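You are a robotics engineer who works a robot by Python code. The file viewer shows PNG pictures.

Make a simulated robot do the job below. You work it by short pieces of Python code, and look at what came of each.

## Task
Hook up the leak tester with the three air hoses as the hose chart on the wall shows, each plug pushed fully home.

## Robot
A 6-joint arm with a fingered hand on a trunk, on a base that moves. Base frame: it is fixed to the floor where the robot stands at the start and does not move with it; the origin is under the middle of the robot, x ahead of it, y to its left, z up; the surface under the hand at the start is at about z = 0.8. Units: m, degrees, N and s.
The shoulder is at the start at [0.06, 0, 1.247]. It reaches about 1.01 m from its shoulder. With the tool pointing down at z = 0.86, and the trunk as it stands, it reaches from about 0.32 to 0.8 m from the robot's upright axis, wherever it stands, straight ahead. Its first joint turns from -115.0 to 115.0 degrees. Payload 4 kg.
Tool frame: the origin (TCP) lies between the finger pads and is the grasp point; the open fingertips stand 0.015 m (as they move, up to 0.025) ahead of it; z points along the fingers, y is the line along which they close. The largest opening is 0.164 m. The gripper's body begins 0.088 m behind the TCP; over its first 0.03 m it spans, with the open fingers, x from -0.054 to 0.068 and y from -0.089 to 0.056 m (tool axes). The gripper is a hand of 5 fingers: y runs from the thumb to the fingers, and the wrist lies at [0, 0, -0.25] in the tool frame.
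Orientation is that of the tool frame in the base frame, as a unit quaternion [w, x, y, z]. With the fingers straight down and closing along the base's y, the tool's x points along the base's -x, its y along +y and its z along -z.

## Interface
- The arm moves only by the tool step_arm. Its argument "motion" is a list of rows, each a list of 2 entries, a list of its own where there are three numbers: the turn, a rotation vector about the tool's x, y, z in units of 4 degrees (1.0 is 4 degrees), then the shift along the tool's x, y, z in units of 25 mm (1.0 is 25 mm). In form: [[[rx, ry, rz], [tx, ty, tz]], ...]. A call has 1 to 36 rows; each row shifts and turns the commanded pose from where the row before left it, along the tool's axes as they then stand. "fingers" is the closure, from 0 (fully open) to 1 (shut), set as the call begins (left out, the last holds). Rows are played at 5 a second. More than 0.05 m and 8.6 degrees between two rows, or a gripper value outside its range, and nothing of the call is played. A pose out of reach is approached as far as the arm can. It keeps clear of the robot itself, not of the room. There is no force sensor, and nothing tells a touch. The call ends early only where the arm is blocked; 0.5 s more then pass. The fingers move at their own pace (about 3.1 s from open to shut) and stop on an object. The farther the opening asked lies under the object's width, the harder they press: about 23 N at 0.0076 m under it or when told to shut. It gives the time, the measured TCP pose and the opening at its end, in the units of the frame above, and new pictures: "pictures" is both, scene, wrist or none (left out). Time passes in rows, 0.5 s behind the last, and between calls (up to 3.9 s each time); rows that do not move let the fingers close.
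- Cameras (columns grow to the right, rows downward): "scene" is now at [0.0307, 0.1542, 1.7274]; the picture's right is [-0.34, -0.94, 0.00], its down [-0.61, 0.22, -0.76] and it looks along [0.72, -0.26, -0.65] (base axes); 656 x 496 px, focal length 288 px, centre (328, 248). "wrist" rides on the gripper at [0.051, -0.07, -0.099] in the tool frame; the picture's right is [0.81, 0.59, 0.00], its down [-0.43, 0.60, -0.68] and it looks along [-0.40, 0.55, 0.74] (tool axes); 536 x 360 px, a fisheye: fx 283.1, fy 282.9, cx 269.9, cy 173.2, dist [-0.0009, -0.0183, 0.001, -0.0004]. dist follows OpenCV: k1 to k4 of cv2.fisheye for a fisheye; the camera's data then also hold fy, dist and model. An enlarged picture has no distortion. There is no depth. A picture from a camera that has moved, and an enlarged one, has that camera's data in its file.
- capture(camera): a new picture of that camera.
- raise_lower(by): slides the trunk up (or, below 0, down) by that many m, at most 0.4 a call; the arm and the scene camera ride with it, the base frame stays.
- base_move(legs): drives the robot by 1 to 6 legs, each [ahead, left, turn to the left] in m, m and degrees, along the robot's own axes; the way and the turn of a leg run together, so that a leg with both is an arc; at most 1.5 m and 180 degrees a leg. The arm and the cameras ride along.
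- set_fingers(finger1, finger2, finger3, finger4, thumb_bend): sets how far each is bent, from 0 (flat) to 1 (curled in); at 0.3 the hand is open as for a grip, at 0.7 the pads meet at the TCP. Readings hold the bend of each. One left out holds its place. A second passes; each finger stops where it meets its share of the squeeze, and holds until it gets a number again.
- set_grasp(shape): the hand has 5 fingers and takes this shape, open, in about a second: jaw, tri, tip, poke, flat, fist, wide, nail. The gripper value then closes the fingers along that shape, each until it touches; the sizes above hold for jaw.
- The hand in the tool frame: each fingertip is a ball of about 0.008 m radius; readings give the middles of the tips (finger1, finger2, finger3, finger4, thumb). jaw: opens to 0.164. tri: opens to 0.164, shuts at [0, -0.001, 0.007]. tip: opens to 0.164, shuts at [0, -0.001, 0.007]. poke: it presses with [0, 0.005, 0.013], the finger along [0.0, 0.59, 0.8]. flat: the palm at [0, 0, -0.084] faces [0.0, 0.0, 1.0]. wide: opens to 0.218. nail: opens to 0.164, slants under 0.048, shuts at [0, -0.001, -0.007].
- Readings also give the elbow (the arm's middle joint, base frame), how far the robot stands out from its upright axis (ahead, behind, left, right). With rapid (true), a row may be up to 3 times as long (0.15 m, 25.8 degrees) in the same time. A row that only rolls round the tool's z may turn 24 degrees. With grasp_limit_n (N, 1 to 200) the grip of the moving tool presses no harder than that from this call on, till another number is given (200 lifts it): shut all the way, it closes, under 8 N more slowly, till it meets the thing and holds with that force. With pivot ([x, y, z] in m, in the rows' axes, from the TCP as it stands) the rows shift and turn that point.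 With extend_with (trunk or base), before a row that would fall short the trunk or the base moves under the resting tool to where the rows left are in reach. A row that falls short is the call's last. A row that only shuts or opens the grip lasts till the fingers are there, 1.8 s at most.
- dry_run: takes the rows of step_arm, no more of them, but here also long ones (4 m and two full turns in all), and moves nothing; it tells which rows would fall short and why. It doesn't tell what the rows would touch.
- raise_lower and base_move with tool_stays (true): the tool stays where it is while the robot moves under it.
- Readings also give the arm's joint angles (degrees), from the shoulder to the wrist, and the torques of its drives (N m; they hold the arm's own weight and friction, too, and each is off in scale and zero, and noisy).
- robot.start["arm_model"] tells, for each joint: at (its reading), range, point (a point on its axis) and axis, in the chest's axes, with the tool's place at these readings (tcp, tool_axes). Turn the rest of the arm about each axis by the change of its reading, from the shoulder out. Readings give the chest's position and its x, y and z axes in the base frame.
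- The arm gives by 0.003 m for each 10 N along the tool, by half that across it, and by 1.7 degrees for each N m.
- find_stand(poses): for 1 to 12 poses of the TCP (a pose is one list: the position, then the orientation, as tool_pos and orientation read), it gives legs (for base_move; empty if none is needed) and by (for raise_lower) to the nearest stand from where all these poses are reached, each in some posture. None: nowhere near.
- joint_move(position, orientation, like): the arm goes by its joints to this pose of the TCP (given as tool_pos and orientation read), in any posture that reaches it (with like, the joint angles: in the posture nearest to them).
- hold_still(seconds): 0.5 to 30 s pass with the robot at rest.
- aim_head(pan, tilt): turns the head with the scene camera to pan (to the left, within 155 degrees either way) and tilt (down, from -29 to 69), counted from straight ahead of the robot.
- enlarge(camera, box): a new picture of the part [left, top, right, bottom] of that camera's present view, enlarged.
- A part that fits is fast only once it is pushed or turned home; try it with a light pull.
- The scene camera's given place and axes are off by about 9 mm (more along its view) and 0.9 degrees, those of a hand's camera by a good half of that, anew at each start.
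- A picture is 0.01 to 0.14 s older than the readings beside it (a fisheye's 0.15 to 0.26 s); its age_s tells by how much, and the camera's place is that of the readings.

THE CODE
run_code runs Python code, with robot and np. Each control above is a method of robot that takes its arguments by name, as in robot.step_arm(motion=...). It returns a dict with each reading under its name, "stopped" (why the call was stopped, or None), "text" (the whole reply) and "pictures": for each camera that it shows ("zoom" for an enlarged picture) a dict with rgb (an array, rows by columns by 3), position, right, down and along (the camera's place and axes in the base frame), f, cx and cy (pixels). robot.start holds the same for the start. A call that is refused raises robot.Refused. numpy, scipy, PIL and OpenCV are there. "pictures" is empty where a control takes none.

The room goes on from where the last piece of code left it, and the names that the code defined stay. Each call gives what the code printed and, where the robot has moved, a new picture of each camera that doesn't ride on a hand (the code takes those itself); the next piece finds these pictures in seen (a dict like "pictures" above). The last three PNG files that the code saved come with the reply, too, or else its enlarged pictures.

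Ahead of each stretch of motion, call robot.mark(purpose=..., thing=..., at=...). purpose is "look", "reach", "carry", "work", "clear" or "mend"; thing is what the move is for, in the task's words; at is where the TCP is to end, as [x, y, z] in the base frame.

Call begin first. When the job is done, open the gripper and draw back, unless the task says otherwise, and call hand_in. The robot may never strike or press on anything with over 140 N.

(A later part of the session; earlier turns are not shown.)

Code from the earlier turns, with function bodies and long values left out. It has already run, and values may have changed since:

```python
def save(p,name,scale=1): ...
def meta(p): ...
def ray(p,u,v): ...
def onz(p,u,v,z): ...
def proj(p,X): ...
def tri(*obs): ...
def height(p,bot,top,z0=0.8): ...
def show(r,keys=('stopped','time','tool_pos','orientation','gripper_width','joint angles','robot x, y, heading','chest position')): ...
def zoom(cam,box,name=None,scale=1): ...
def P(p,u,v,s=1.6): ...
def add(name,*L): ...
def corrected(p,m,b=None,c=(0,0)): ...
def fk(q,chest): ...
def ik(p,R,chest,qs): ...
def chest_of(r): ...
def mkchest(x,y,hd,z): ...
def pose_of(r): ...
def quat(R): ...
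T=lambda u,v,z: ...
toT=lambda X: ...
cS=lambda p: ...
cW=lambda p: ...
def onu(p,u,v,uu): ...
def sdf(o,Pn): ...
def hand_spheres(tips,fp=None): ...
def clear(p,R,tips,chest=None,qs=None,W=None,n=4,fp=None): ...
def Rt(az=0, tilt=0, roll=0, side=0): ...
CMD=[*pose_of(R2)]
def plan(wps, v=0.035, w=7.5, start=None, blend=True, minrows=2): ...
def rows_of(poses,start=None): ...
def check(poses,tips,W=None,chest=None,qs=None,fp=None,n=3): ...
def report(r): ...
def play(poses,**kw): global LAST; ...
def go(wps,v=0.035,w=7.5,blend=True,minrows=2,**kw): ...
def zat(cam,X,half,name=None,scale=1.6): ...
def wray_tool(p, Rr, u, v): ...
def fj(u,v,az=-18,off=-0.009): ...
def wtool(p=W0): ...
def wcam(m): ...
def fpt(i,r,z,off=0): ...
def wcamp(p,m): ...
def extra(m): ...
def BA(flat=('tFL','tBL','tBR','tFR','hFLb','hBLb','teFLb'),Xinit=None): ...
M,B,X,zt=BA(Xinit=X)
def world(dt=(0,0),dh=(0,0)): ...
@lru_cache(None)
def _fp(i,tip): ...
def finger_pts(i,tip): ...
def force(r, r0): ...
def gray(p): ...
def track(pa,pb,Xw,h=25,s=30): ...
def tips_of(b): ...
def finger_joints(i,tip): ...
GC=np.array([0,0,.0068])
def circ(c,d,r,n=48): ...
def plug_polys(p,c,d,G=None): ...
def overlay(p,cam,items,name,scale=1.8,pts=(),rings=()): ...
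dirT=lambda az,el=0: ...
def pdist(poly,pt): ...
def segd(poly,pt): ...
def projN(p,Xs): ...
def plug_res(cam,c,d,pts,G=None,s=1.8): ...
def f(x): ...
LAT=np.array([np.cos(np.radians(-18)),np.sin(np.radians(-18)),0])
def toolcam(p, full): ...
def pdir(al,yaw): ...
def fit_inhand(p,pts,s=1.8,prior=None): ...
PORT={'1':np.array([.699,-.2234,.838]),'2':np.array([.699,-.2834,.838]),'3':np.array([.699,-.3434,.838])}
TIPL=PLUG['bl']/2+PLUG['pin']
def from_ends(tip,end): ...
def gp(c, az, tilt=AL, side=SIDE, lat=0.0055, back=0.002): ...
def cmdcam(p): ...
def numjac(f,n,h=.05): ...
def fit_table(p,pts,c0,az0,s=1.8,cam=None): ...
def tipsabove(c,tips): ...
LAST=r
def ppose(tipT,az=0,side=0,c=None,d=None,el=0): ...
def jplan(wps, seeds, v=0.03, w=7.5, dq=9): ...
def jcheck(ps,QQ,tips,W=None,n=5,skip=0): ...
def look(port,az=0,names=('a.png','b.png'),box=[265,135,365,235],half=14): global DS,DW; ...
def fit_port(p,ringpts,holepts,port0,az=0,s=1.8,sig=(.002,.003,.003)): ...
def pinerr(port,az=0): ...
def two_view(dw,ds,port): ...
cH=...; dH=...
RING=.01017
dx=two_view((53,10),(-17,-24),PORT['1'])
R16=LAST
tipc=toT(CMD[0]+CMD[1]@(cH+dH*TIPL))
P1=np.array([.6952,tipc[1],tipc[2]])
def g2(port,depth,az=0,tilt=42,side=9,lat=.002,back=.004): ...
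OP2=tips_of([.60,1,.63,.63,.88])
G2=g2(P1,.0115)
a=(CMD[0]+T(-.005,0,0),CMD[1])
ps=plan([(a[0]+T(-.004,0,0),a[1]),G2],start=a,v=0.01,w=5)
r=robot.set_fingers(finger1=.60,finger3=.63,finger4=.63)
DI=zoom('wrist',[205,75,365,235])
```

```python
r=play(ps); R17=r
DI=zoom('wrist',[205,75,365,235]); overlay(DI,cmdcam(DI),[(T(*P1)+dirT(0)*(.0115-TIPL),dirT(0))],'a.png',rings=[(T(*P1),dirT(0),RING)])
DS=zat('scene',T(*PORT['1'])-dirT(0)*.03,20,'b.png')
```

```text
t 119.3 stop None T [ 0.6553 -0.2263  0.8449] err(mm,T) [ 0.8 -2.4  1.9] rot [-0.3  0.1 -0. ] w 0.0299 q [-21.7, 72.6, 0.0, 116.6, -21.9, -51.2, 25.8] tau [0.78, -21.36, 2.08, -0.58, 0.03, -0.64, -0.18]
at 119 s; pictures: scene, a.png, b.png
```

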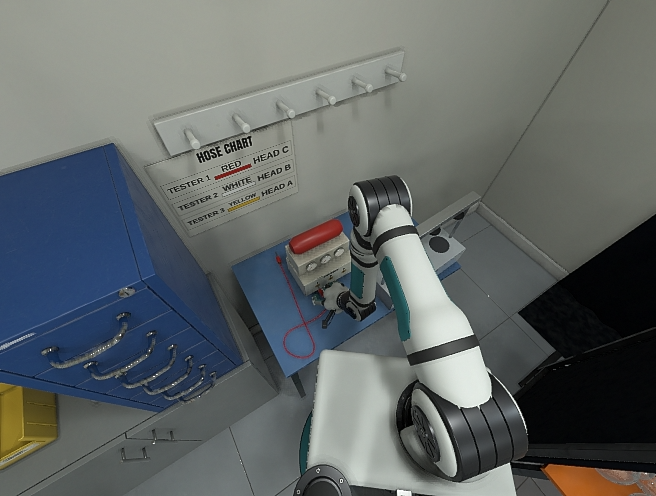

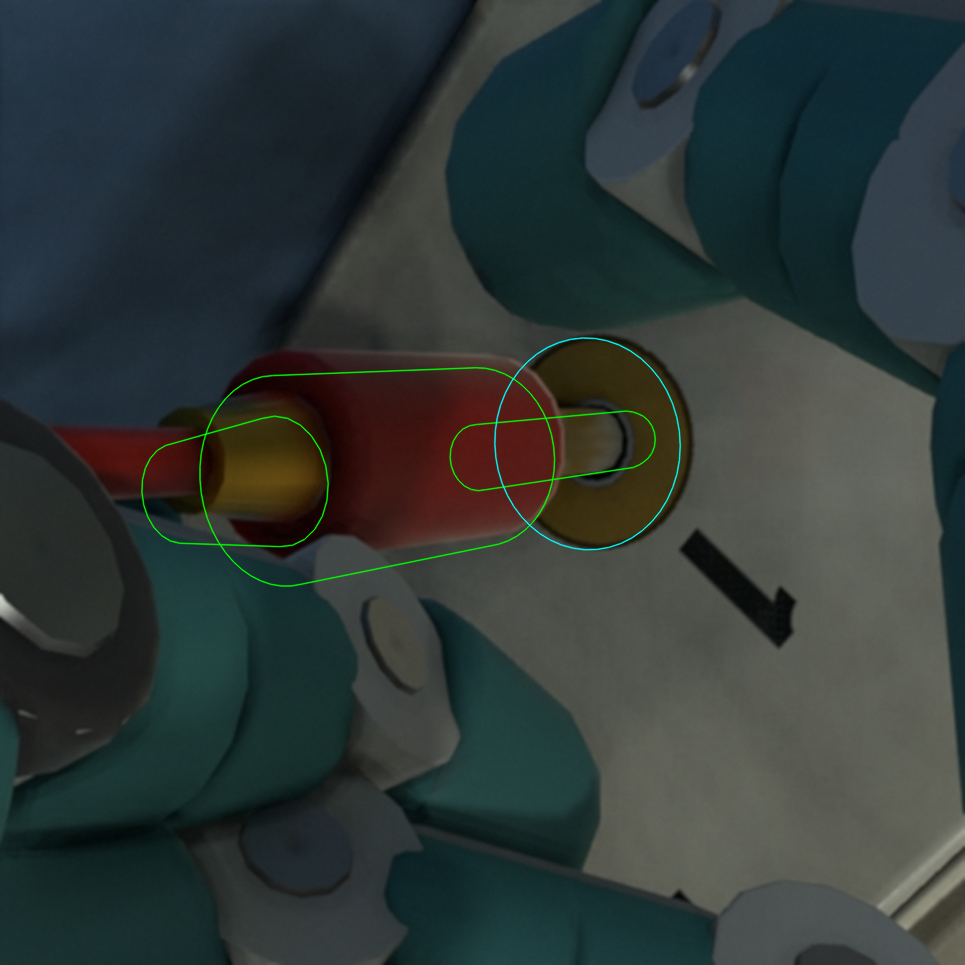

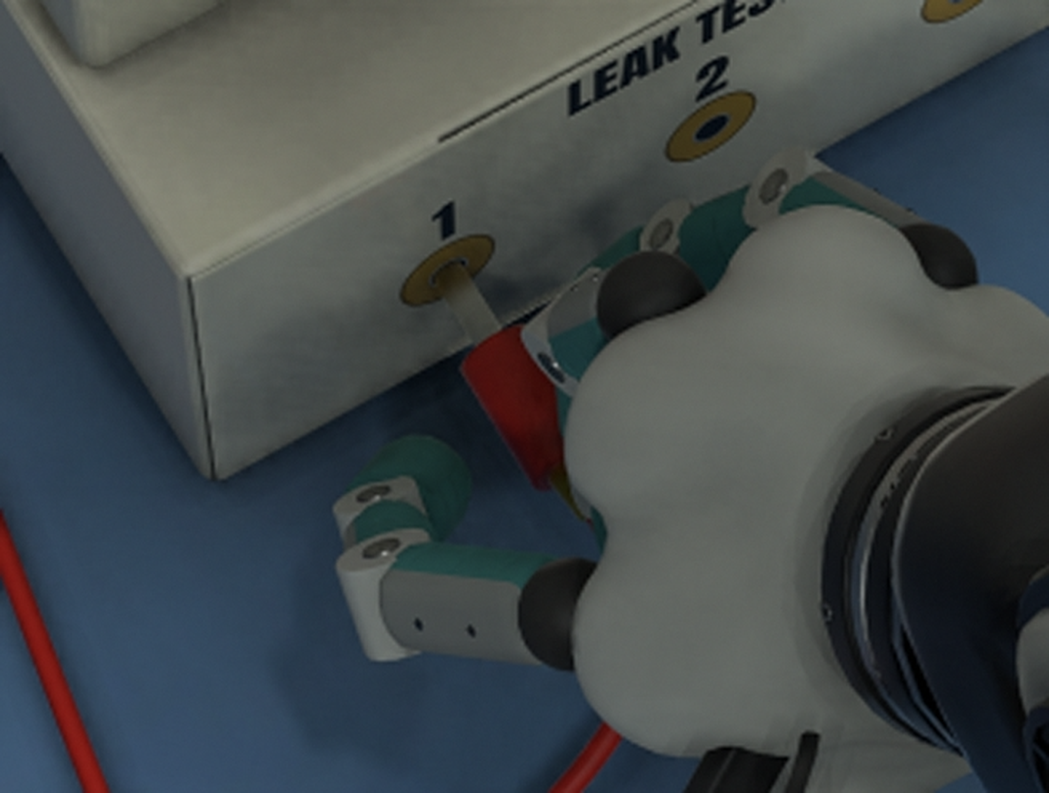

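```python
r=go([(CMD[0]+T(0,.0008,-.001),CMD[1])],v=0.005)
r=robot.set_fingers(finger1=.715,finger3=.70,finger4=.70); print(r['bend'],r['fingertips']); report(r); print(force(r,R17))
DS=zat('scene',T(*PORT['1'])-dirT(0)*.03,20,'a.png')
r=go([(CMD[0]+T(.017,0,.001),CMD[1])],v=0.003); print(force(r,R17),r['fingertips'])
DI=zoom('wrist',[205,75,365,235]); save(DI,'b.png',1.8)
DS=zat('scene',T(*PORT['1'])-dirT(0)*.03,20,'c.png')
```

```text
t 120.2 stop None T [ 0.6554 -0.2234  0.8414] err(mm,T) [ 0.9 -0.3 -0.6] rot [-0.3  0.1 -0. ] w 0.0297 q [-22.0, 72.9, 0.0, 116.5, -21.7, -51.3, 25.8] tau [1.54, -21.06, 2.1, -1.04, 0.04, -0.73, -0.23]
[0.64, 1.0, 0.66, 0.67, 0.89] [[0.0167, -0.0056, 0.011], [-0.0143, -0.0159, -0.0503], [-0.0084, 0.0105, 0.0096], [-0.0097, -0.0046, 0.0092], [-0.0004, 0.0173, -0.0176]]
t 121.5 stop None T [ 0.6541 -0.2264  0.8429] err(mm,T) [-0.5 -3.3  0.9] rot [-0.4  0.1 -0.1] w 0.0248 q [-22.0, 72.8, 0.0, 116.6, -21.6, -51.3, 25.8] tau [-0.13, -20.95, 2.13, -1.43, -0.53, -0.79, -0.23]
[ 2.4  2.6 -2. ]
t 123.5 stop None T [ 0.669  -0.2238  0.8425] err(mm,T) [-2.6 -0.7 -0.5] rot [-0.3  0.4 -0.2] w 0.0258 q [-22.7, 72.6, 0.0, 114.6, -21.7, -49.0, 27.0] tau [-1.22, -25.45, 2.03, -5.16, -0.56, -2.14, -0.21]
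[ 8.9  3.6 -0.7] [[0.0137, -0.0069, 0.0115], [-0.0143, -0.0159, -0.0503], [-0.0102, 0.0067, 0.0096], [-0.0108, -0.0056, 0.0084], [0.0001, 0.0181, -0.0189]]
at 124 s; pictures: scene, a.png, b.png, c.png
```

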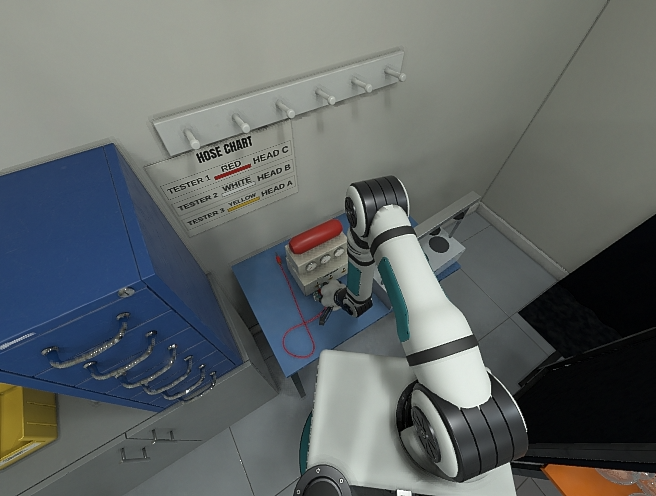

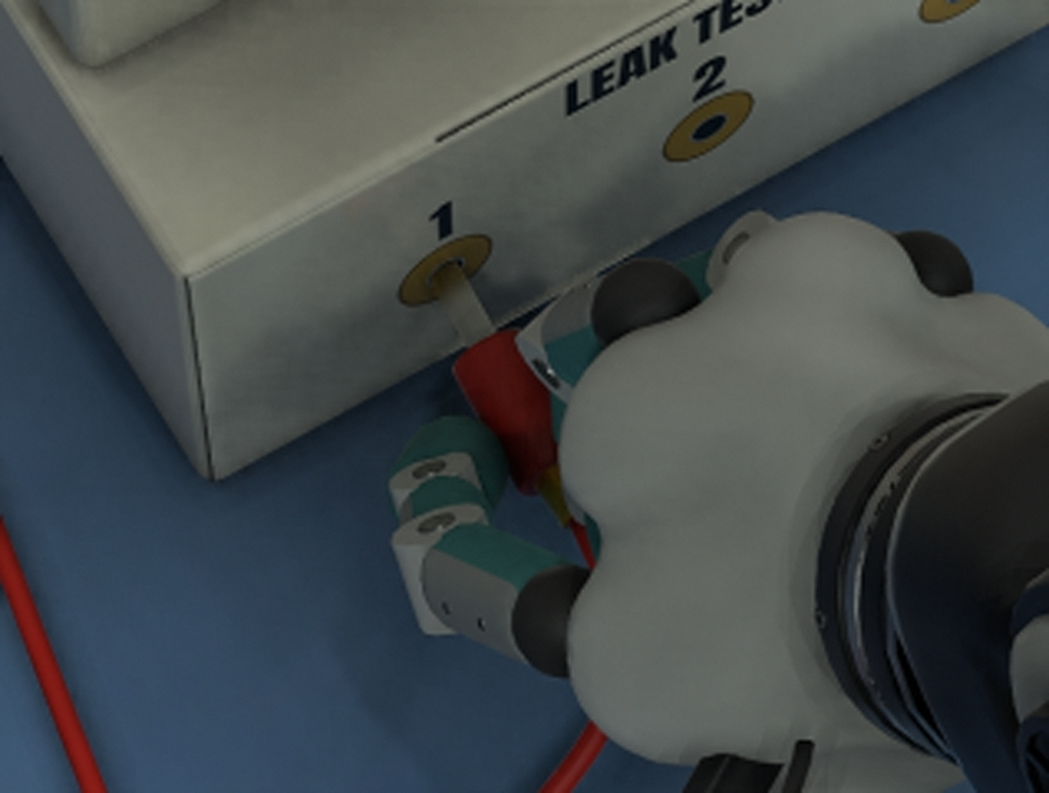

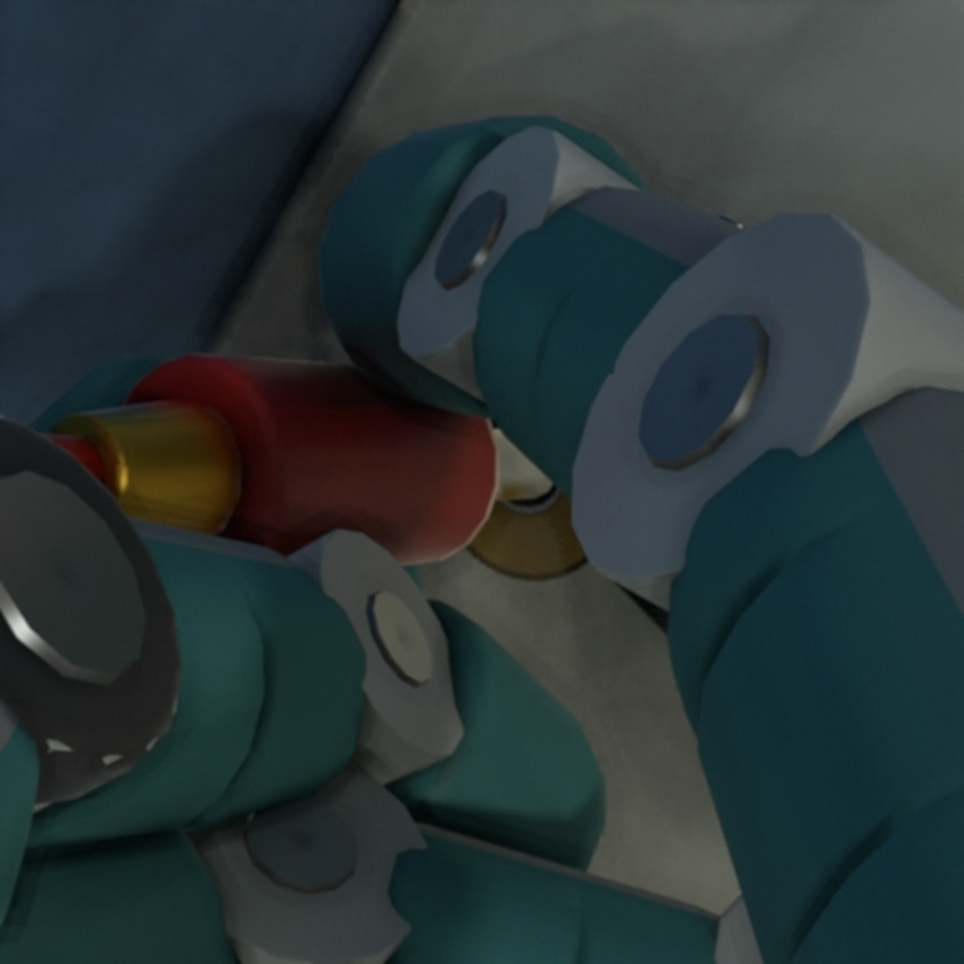

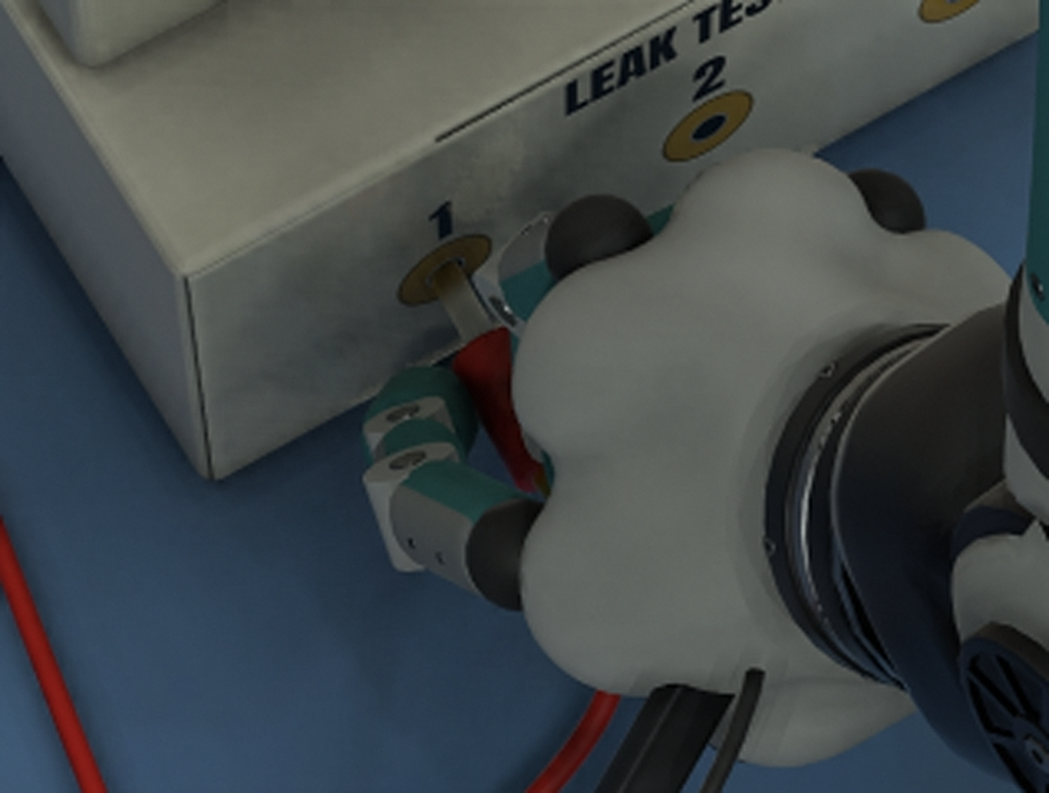

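```python
P1=P1+[0,.0008,0]
FB=.655; FORK=GC-LAT*(0.0295-0.215*(FB-.6))*np.cos(np.radians(36)); FT=tips_of([.65,1,FB,FB,.88])
def fk_pose(port,s,dz=0,dv=0,az=0,tilt=60,side=0):
    # s: distance of the fork's middle in front of the panel
    R=Rt(az=az,tilt=tilt,side=side,roll=198); return (T(*port)-dirT(az)*s+dirT(az+90)*dv+[0,0,dz]-R@FORK,R)
robot.mark(purpose='work',thing='red hose plug into tester port 1 (regrip for the push home)',at=fk_pose(P1,.033)[0].tolist())
r=go([(CMD[0]+T(-.003,0,0),CMD[1])],v=0.005)
r=robot.set_fingers(finger1=.60,finger3=.63,finger4=.63); print(r['fingertips'])
ps=plan([(CMD[0]+T(-.012,0,.028),CMD[1]),fk_pose(P1,.068,.036),],v=0.015,w=8.3); check(ps,OP2,n=4)
r=play(ps); 
r=robot.set_fingers(finger1=.65,finger3=FB,finger4=FB)
ps=plan([fk_pose(P1,.064,.014)],v=0.01); check(ps+[fk_pose(P1,.033)],FT,n=4); r=play(ps); print(r['fingertips'])
DI=zoom('wrist',[190,40,370,220]); overlay(DI,cmdcam(DI),[(T(*P1)+dirT(0)*(.011-TIPL),dirT(0))],'a.png',rings=[(T(*P1),dirT(0),RING)])
DS=zat('scene',T(*PORT['1'])-dirT(0)*.04,25,'b.png')
```

```text
t 124.1 stop None T [ 0.6685 -0.2243  0.8429] err(mm,T) [-0.  -1.2 -0.1] rot [-0.3  0.3 -0.2] w 0.0248 q [-22.6, 72.6, 0.0, 114.8, -21.7, -49.3, 26.9] tau [-0.87, -22.83, 2.16, -2.51, -0.5, -1.67, -0.29]
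[[0.0313, -0.01, 0.0103], [-0.0143, -0.0171, -0.051], [-0.0146, 0.0188, 0.0083], [-0.0207, -0.007, 0.0077], [0.0003, 0.0173, -0.0185]]
15 rows, ikerr 0.0 qend [-25.  77.   0. 124. -11. -81. 103.] qmin [-25.  69.   0. 115. -24. -81.  27.] qmax [-20.  77.   0. 124. -11. -50. 103.] [('f3/tlow', (9, 0)), ('f1/tlow', (19, 0)), ('f4/table', (22, 0)), ('f4/tlow', (29, 0))]
t 128.7 stop None T [ 0.6295 -0.2213  0.8907] err(mm,T) [ 1.  -1.   0.6] rot [-0.2  0.5  0.1] w 0.0304 q [-24.2, 76.7, 0.0, 124.6, -11.8, -80.5, 102.8] tau [1.06, -19.67, 2.03, 0.97, 0.11, -1.02, -0.28]
5 rows, ikerr 0.0 qend [-26.  82.   0. 115. -10. -76. 105.] qmin [-26.  78.   0. 115. -12. -81. 103.] qmax [-24.  82.   0. 123. -10. -76. 105.] [('f1/tlow', (12, 4)), ('f3/table', (27, 4)), ('f4/table', (27, 4)), ('f4/tlow', (29, 4))]
t 131.2 stop None T [ 0.6325 -0.2207  0.8695] err(mm,T) [ 0.  -0.4  1.4] rot [-0.4  0.4  0.1] w 0.0232 q [-24.5, 80.2, 0.0, 120.8, -11.6, -80.2, 102.8] tau [1.19, -20.15, 2.13, 1.05, 0.04, -0.92, -0.23]
[[0.0173, -0.0063, 0.0076], [-0.0132, -0.017, -0.0499], [-0.0109, 0.0157, 0.0073], [-0.0178, -0.0047, 0.007], [0.0007, 0.0177, -0.0181]]
at 131 s; pictures: scene, a.png, b.png
```

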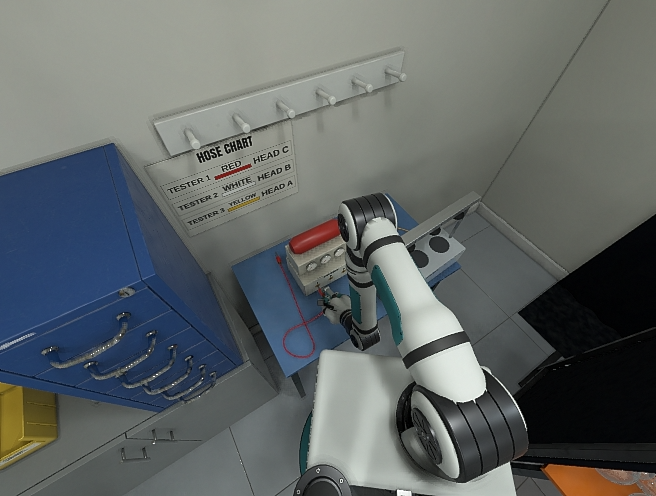

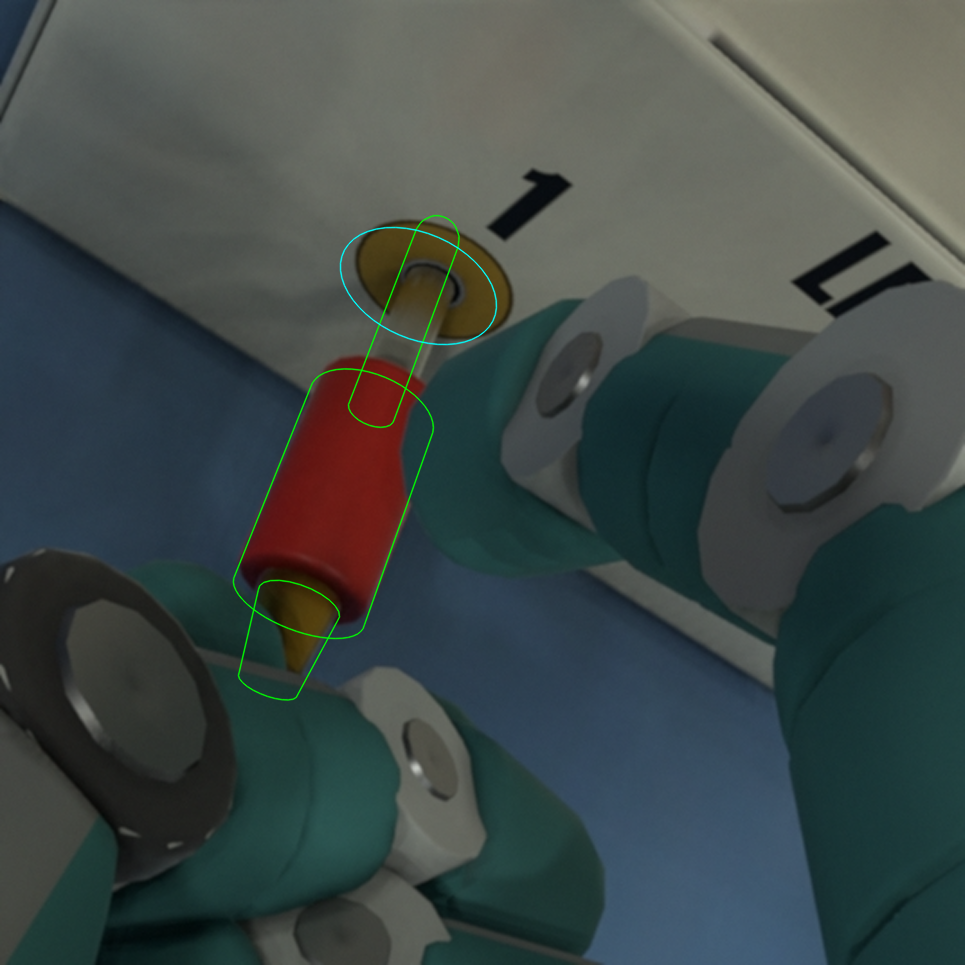

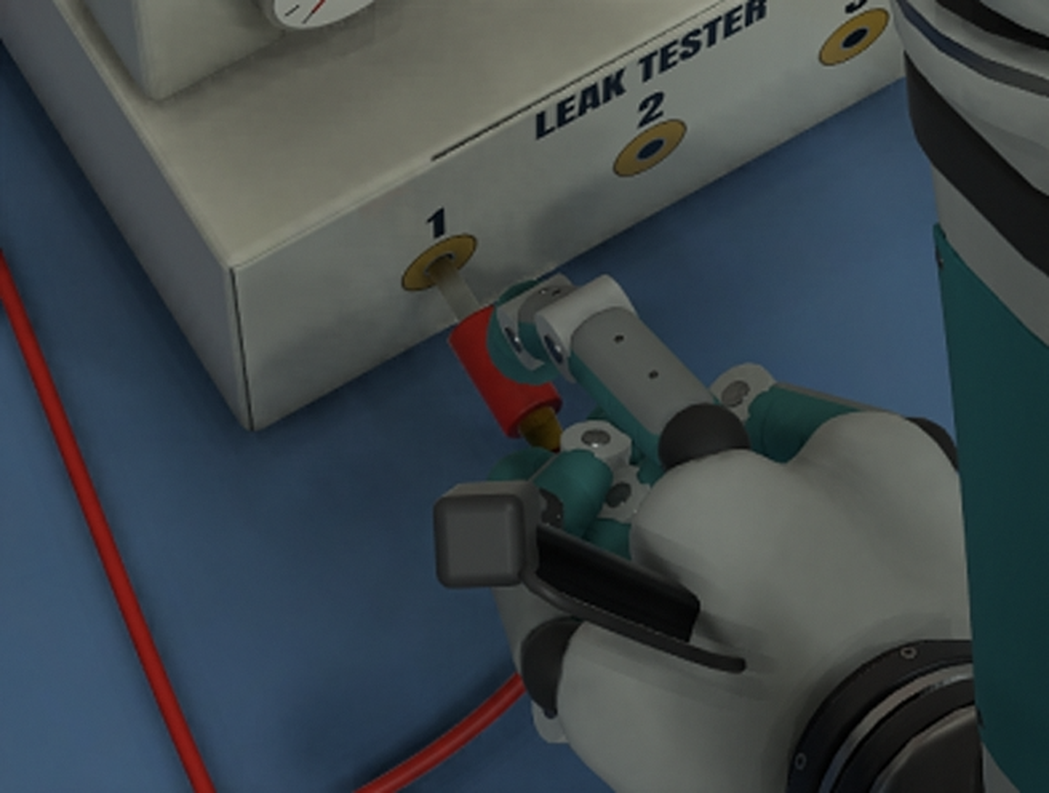

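```python
ps=plan([fk_pose(P1,.062,.0),fk_pose(P1,.050,.0)],v=0.005,blend=False); check(ps,FT,n=2); R18=LAST
r=play(ps); print(r['fingertips'],force(r,R18))
DI=zoom('wrist',[190,60,350,220]); save(DI,'a.png',1.8)
DS=zat('scene',T(*PORT['1'])-dirT(0)*.04,20,'b.png')
```

```text
8 rows, ikerr 0.0 qend [-25.  83.   0. 117. -11. -79. 104.] qmin [-25.  81.   0. 117. -11. -81. 103.] qmax [-25.  83.   0. 120. -11. -79. 104.] [('f3/table', (27, 4)), ('f4/table', (27, 4))]
t 133.3 stop None T [ 0.645  -0.2216  0.8548] err(mm,T) [-1.5 -1.3  0.7] rot [-0.4  0.5  0.3] w 0.0242 q [-25.2, 81.9, 0.0, 117.3, -11.0, -78.4, 103.4] tau [0.63, -21.07, 2.15, -0.08, -0.03, -1.17, -0.21]
[[0.0173, -0.0063, 0.0076], [-0.0132, -0.017, -0.0499], [-0.0102, 0.0152, 0.0066], [-0.017, -0.0067, 0.0064], [0.0001, 0.018, -0.0194]] [ 2.4  0.4 -0.3]
at 133 s; pictures: scene, a.png, b.png
```

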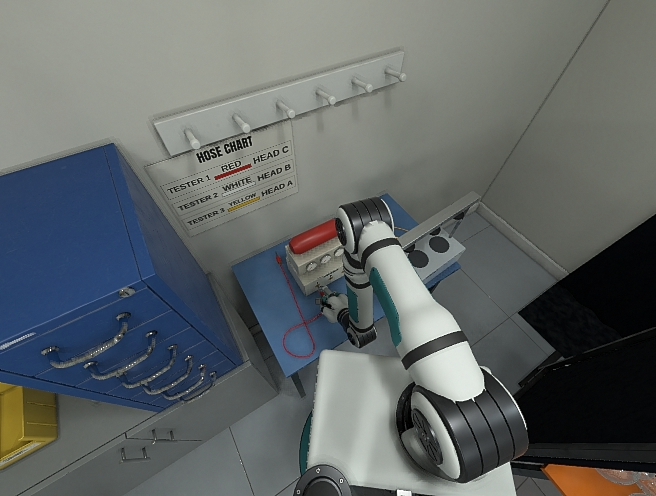

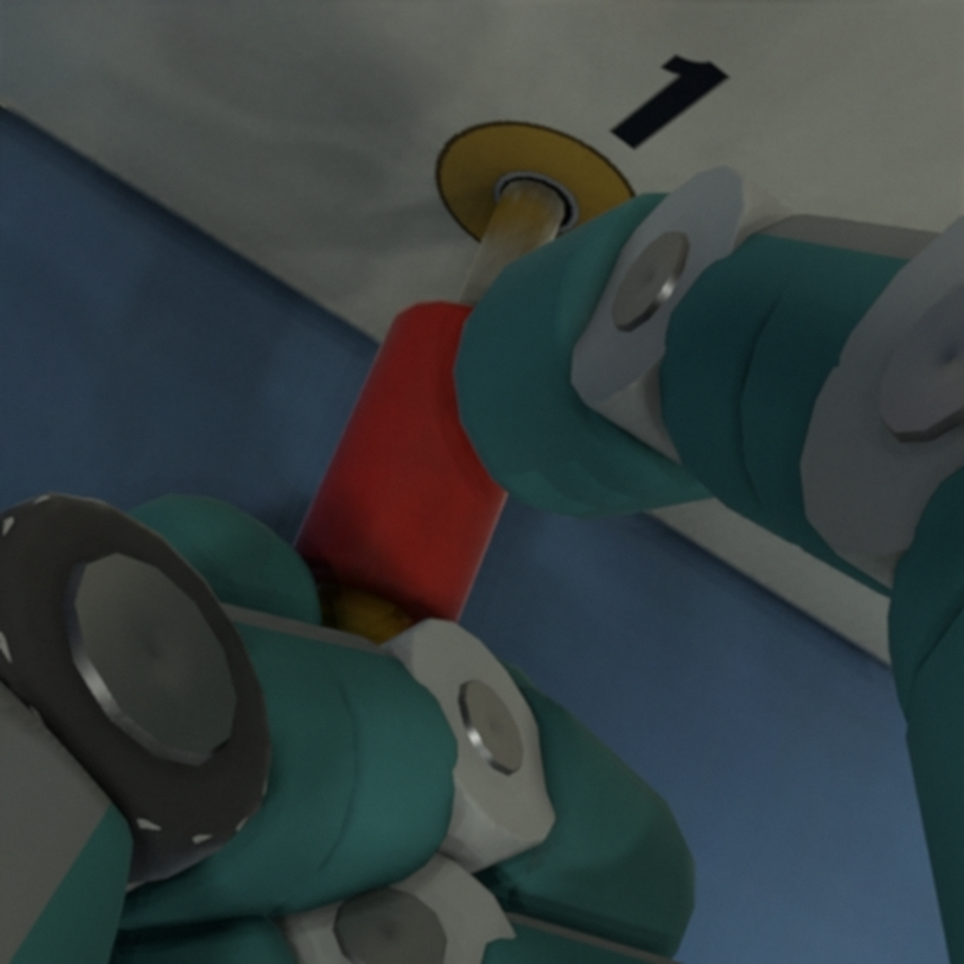

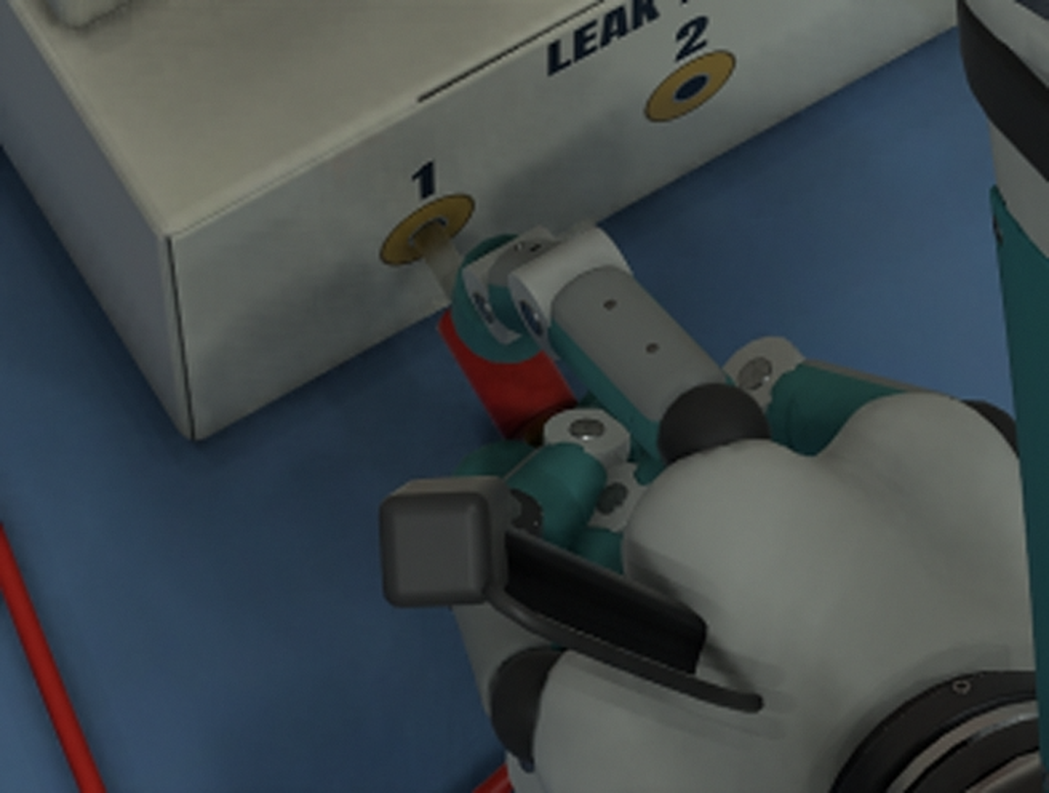

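```python
r=go([fk_pose(P1,.041,.0)],v=0.003); print(r['fingertips'],force(r,R18))
DI=zoom('wrist',[190,60,350,220]); save(DI,'a.png',1.8)
DS=zat('scene',T(*PORT['1'])-dirT(0)*.04,20,'b.png')
```

```text
t 134.8 stop None T [ 0.6545 -0.2213  0.8549] err(mm,T) [-1.  -1.   0.8] rot [-0.2  0.2  0.2] w 0.0235 q [-25.5, 81.9, 0.0, 116.3, -10.8, -77.7, 103.9] tau [0.31, -23.12, 2.1, -2.26, -0.16, -1.65, -0.22]
[[0.0173, -0.0063, 0.0076], [-0.0143, -0.0167, -0.0514], [-0.0109, 0.0164, 0.0074], [-0.0165, -0.0062, 0.0057], [-0.0006, 0.0167, -0.0193]] [ 6.8  0.8 -0.6]
at 135 s; pictures: scene, a.png, b.png
```

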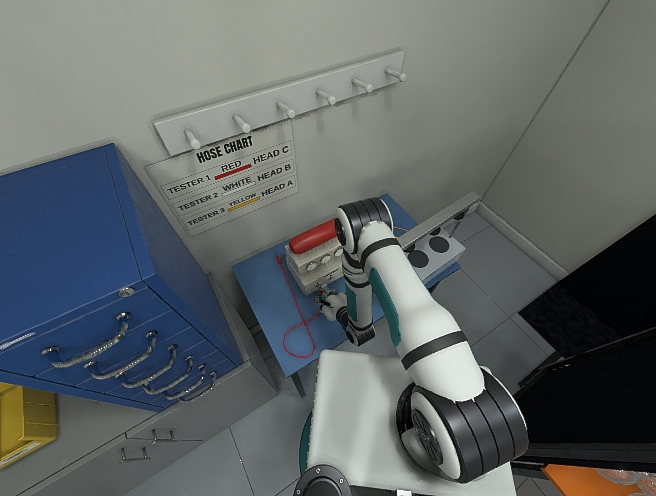

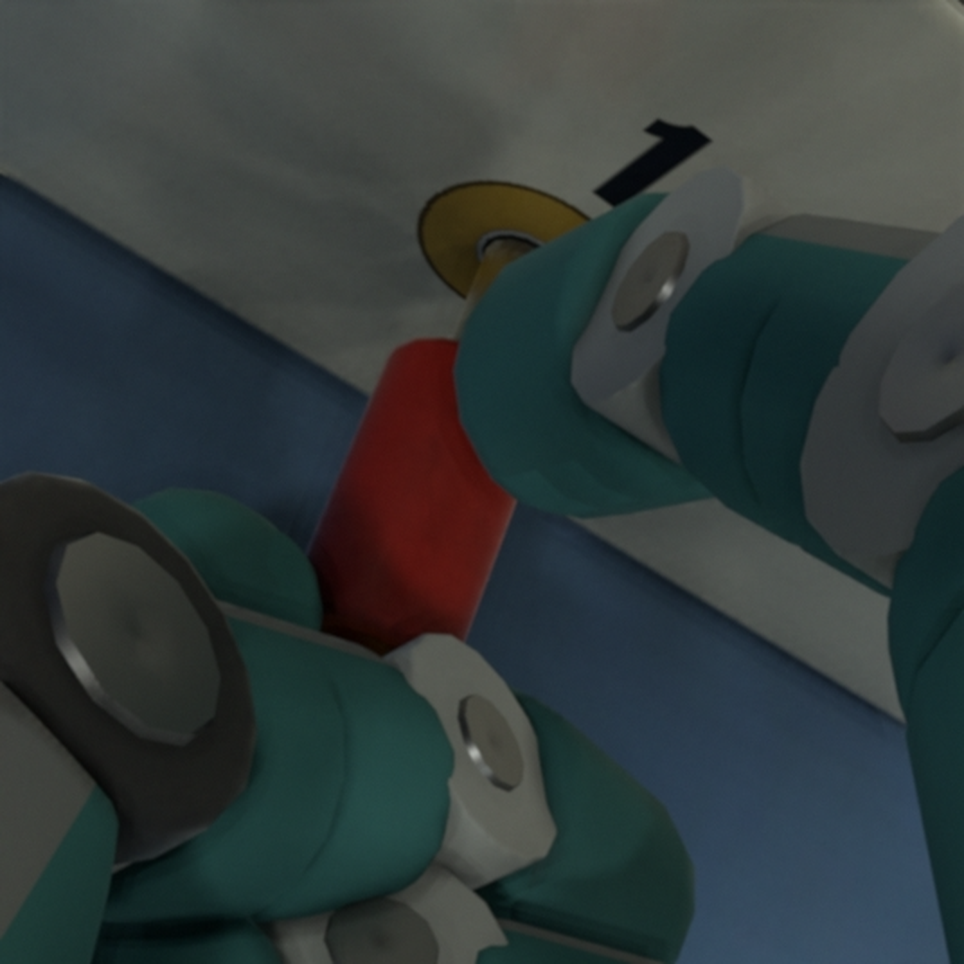

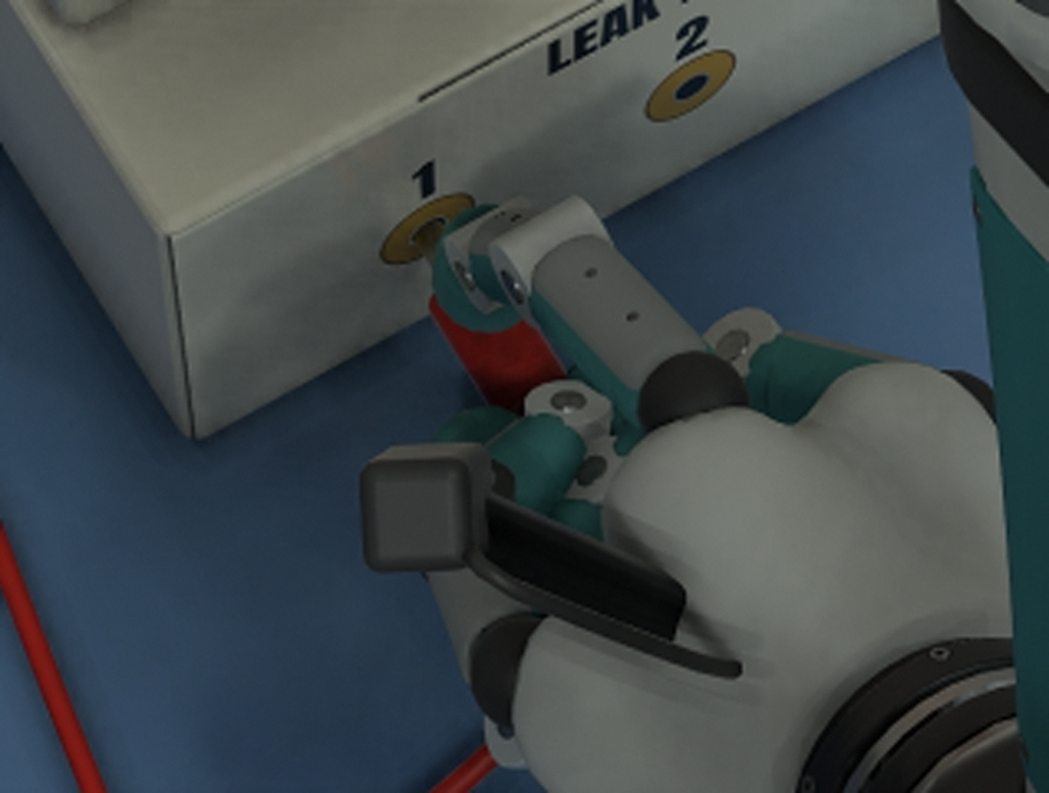

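```python
r=go([fk_pose(P1,.031,.0)],v=0.003); print(r['fingertips'],force(r,R18))
DI=zoom('wrist',[190,60,350,220]); save(DI,'a.png',1.8)
DS=zat('scene',T(*PORT['1'])-dirT(0)*.04,20,'b.png')
```

```text
t 136.4 stop None T [ 0.6593 -0.2223  0.8562] err(mm,T) [-6.1 -1.9  2.1] rot [-0.2  0.8 -0.2] w 0.0241 q [-25.8, 81.4, 0.0, 115.8, -10.3, -76.2, 104.2] tau [-1.03, -26.85, 2.03, -6.72, -0.83, -2.59, -0.21]
[[0.0173, -0.0063, 0.0076], [-0.0143, -0.0167, -0.0514], [-0.0119, 0.0156, 0.0066], [-0.0151, -0.009, 0.0049], [0.0, 0.0183, -0.0194]] [16.   3.  -1.6]
at 137 s; pictures: scene, a.png, b.png
```

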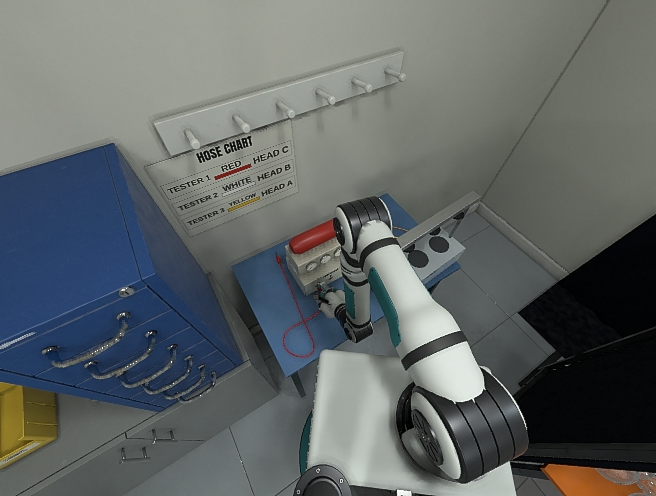

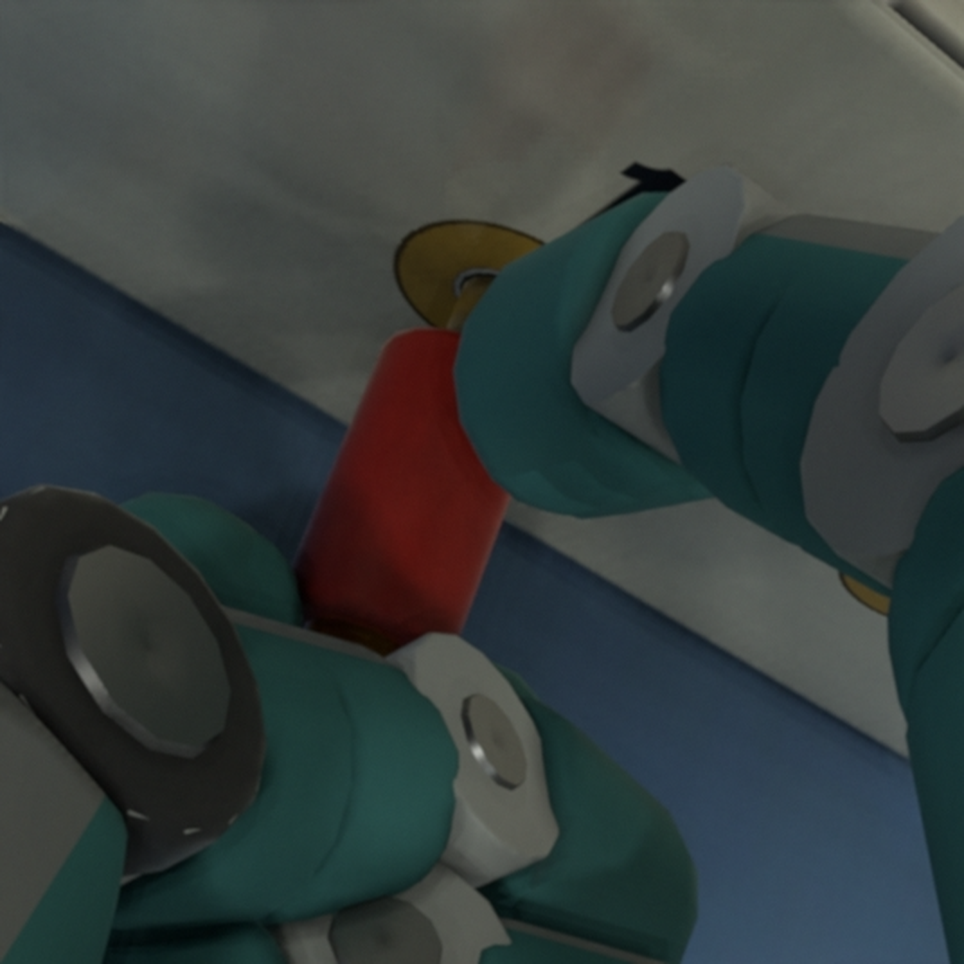

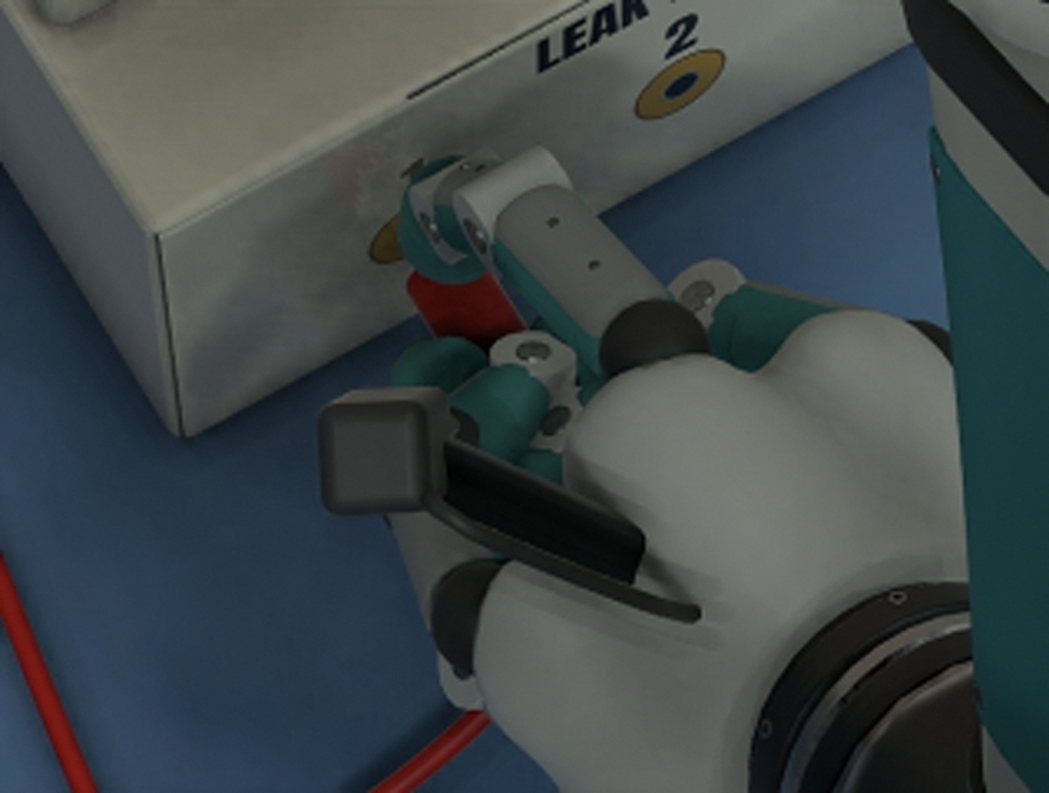

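```python
r=go([fk_pose(P1,.024,.0,dv=-.0005)],v=0.002); print(r['fingertips'],force(r,R18))
DI=zoom('wrist',[190,60,350,220]); save(DI,'a.png',1.8)
DS=zat('scene',T(*PORT['1'])-dirT(0)*.04,20,'b.png')
```

```text
t 138.2 stop None T [ 0.6697 -0.223   0.8548] err(mm,T) [-2.8 -2.2  0.7] rot [-0.4  0.3 -0.1] w 0.024 q [-26.1, 81.3, 0.0, 114.5, -10.2, -75.4, 104.4] tau [-1.98, -23.9, 1.96, -2.77, -1.35, -1.82, -0.14]
[[0.0173, -0.0063, 0.0076], [-0.0143, -0.0167, -0.0514], [-0.0117, 0.0161, 0.0072], [-0.0196, -0.0086, 0.008], [0.0, 0.0183, -0.0194]] [ 8.7  5.5 -0.5]
at 138 s; pictures: scene, a.png, b.png
```

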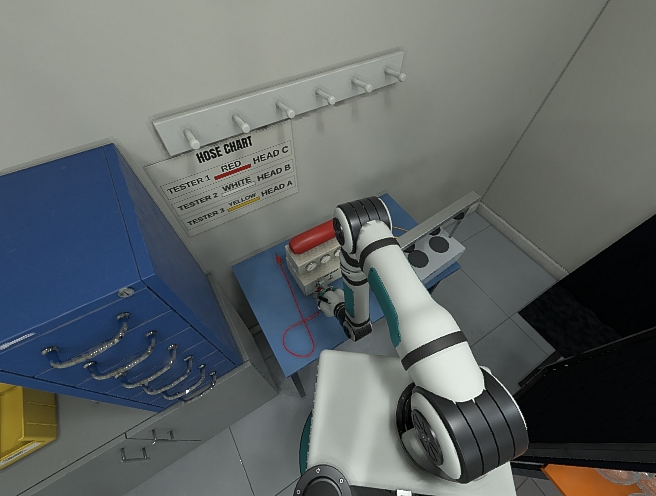

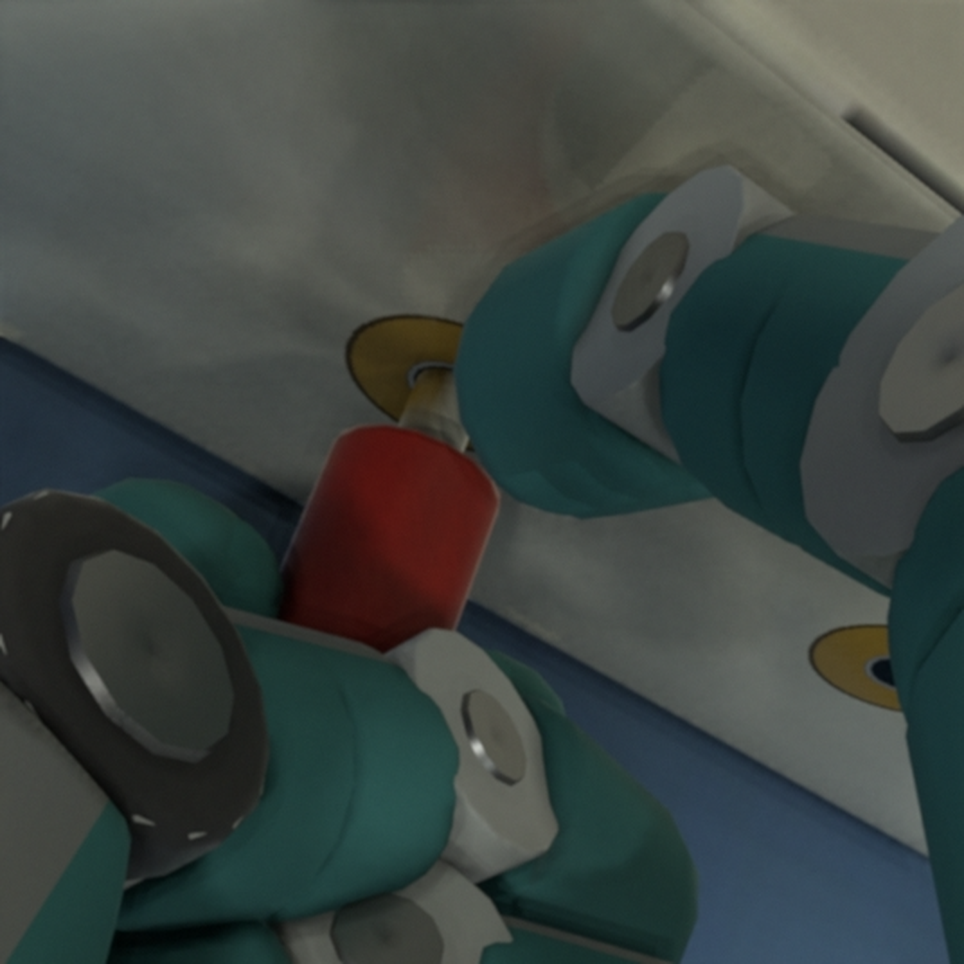

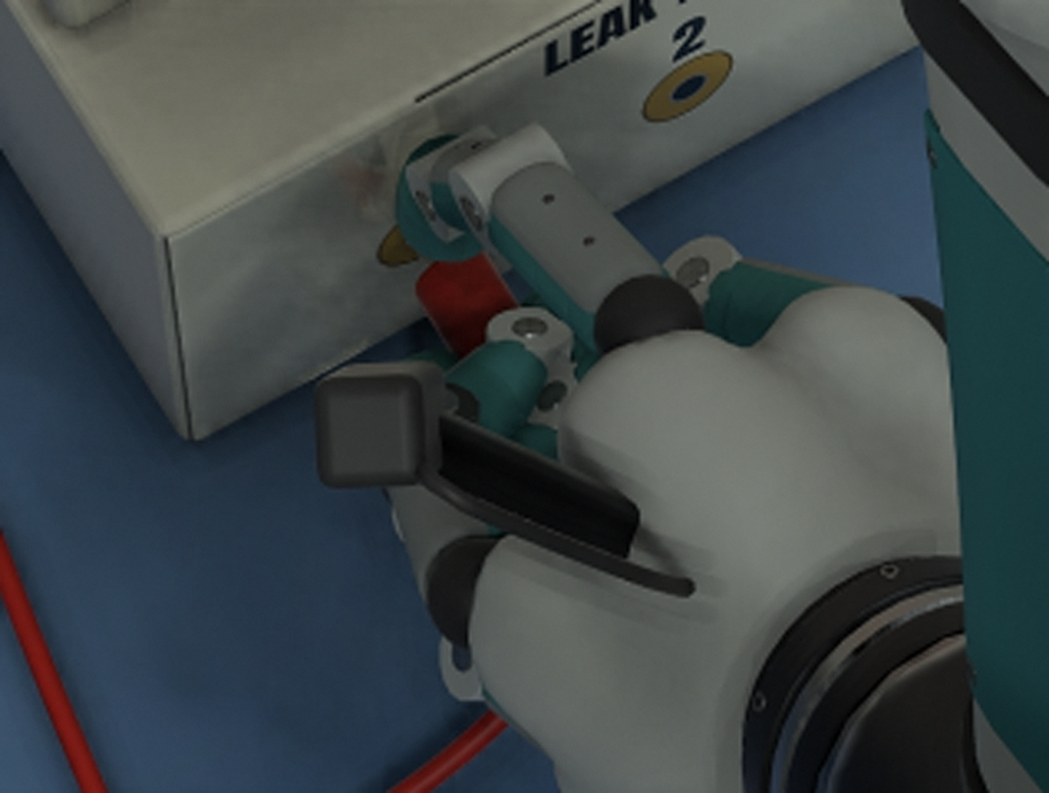

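```python
DIa=DI
r=go([fk_pose(P1,.037,.0,dv=-.001)],v=0.003); print(r['fingertips'],force(r,R18))
DI=zoom('wrist',[190,60,350,220]); save(DI,'a.png',1.8)
DS=zat('scene',T(*PORT['1'])-dirT(0)*.04,20,'b.png')
```

```text
t 139.8 stop None T [ 0.6621 -0.2246  0.8541] err(mm,T) [ 2.7 -3.3 -0. ] rot [-0.4 -0.2  0.1] w 0.0245 q [-25.4, 81.7, 0.0, 115.5, -10.9, -77.1, 103.9] tau [0.16, -18.41, 2.02, 2.95, -0.8, -0.62, -0.14]
[[0.0173, -0.0063, 0.0076], [-0.0143, -0.0167, -0.0514], [-0.0108, 0.0166, 0.0083], [-0.0182, -0.01, 0.007], [-0.0004, 0.018, -0.0206]] [-3.3  3.2  0.8]
at 140 s; pictures: scene, a.png, b.png
```

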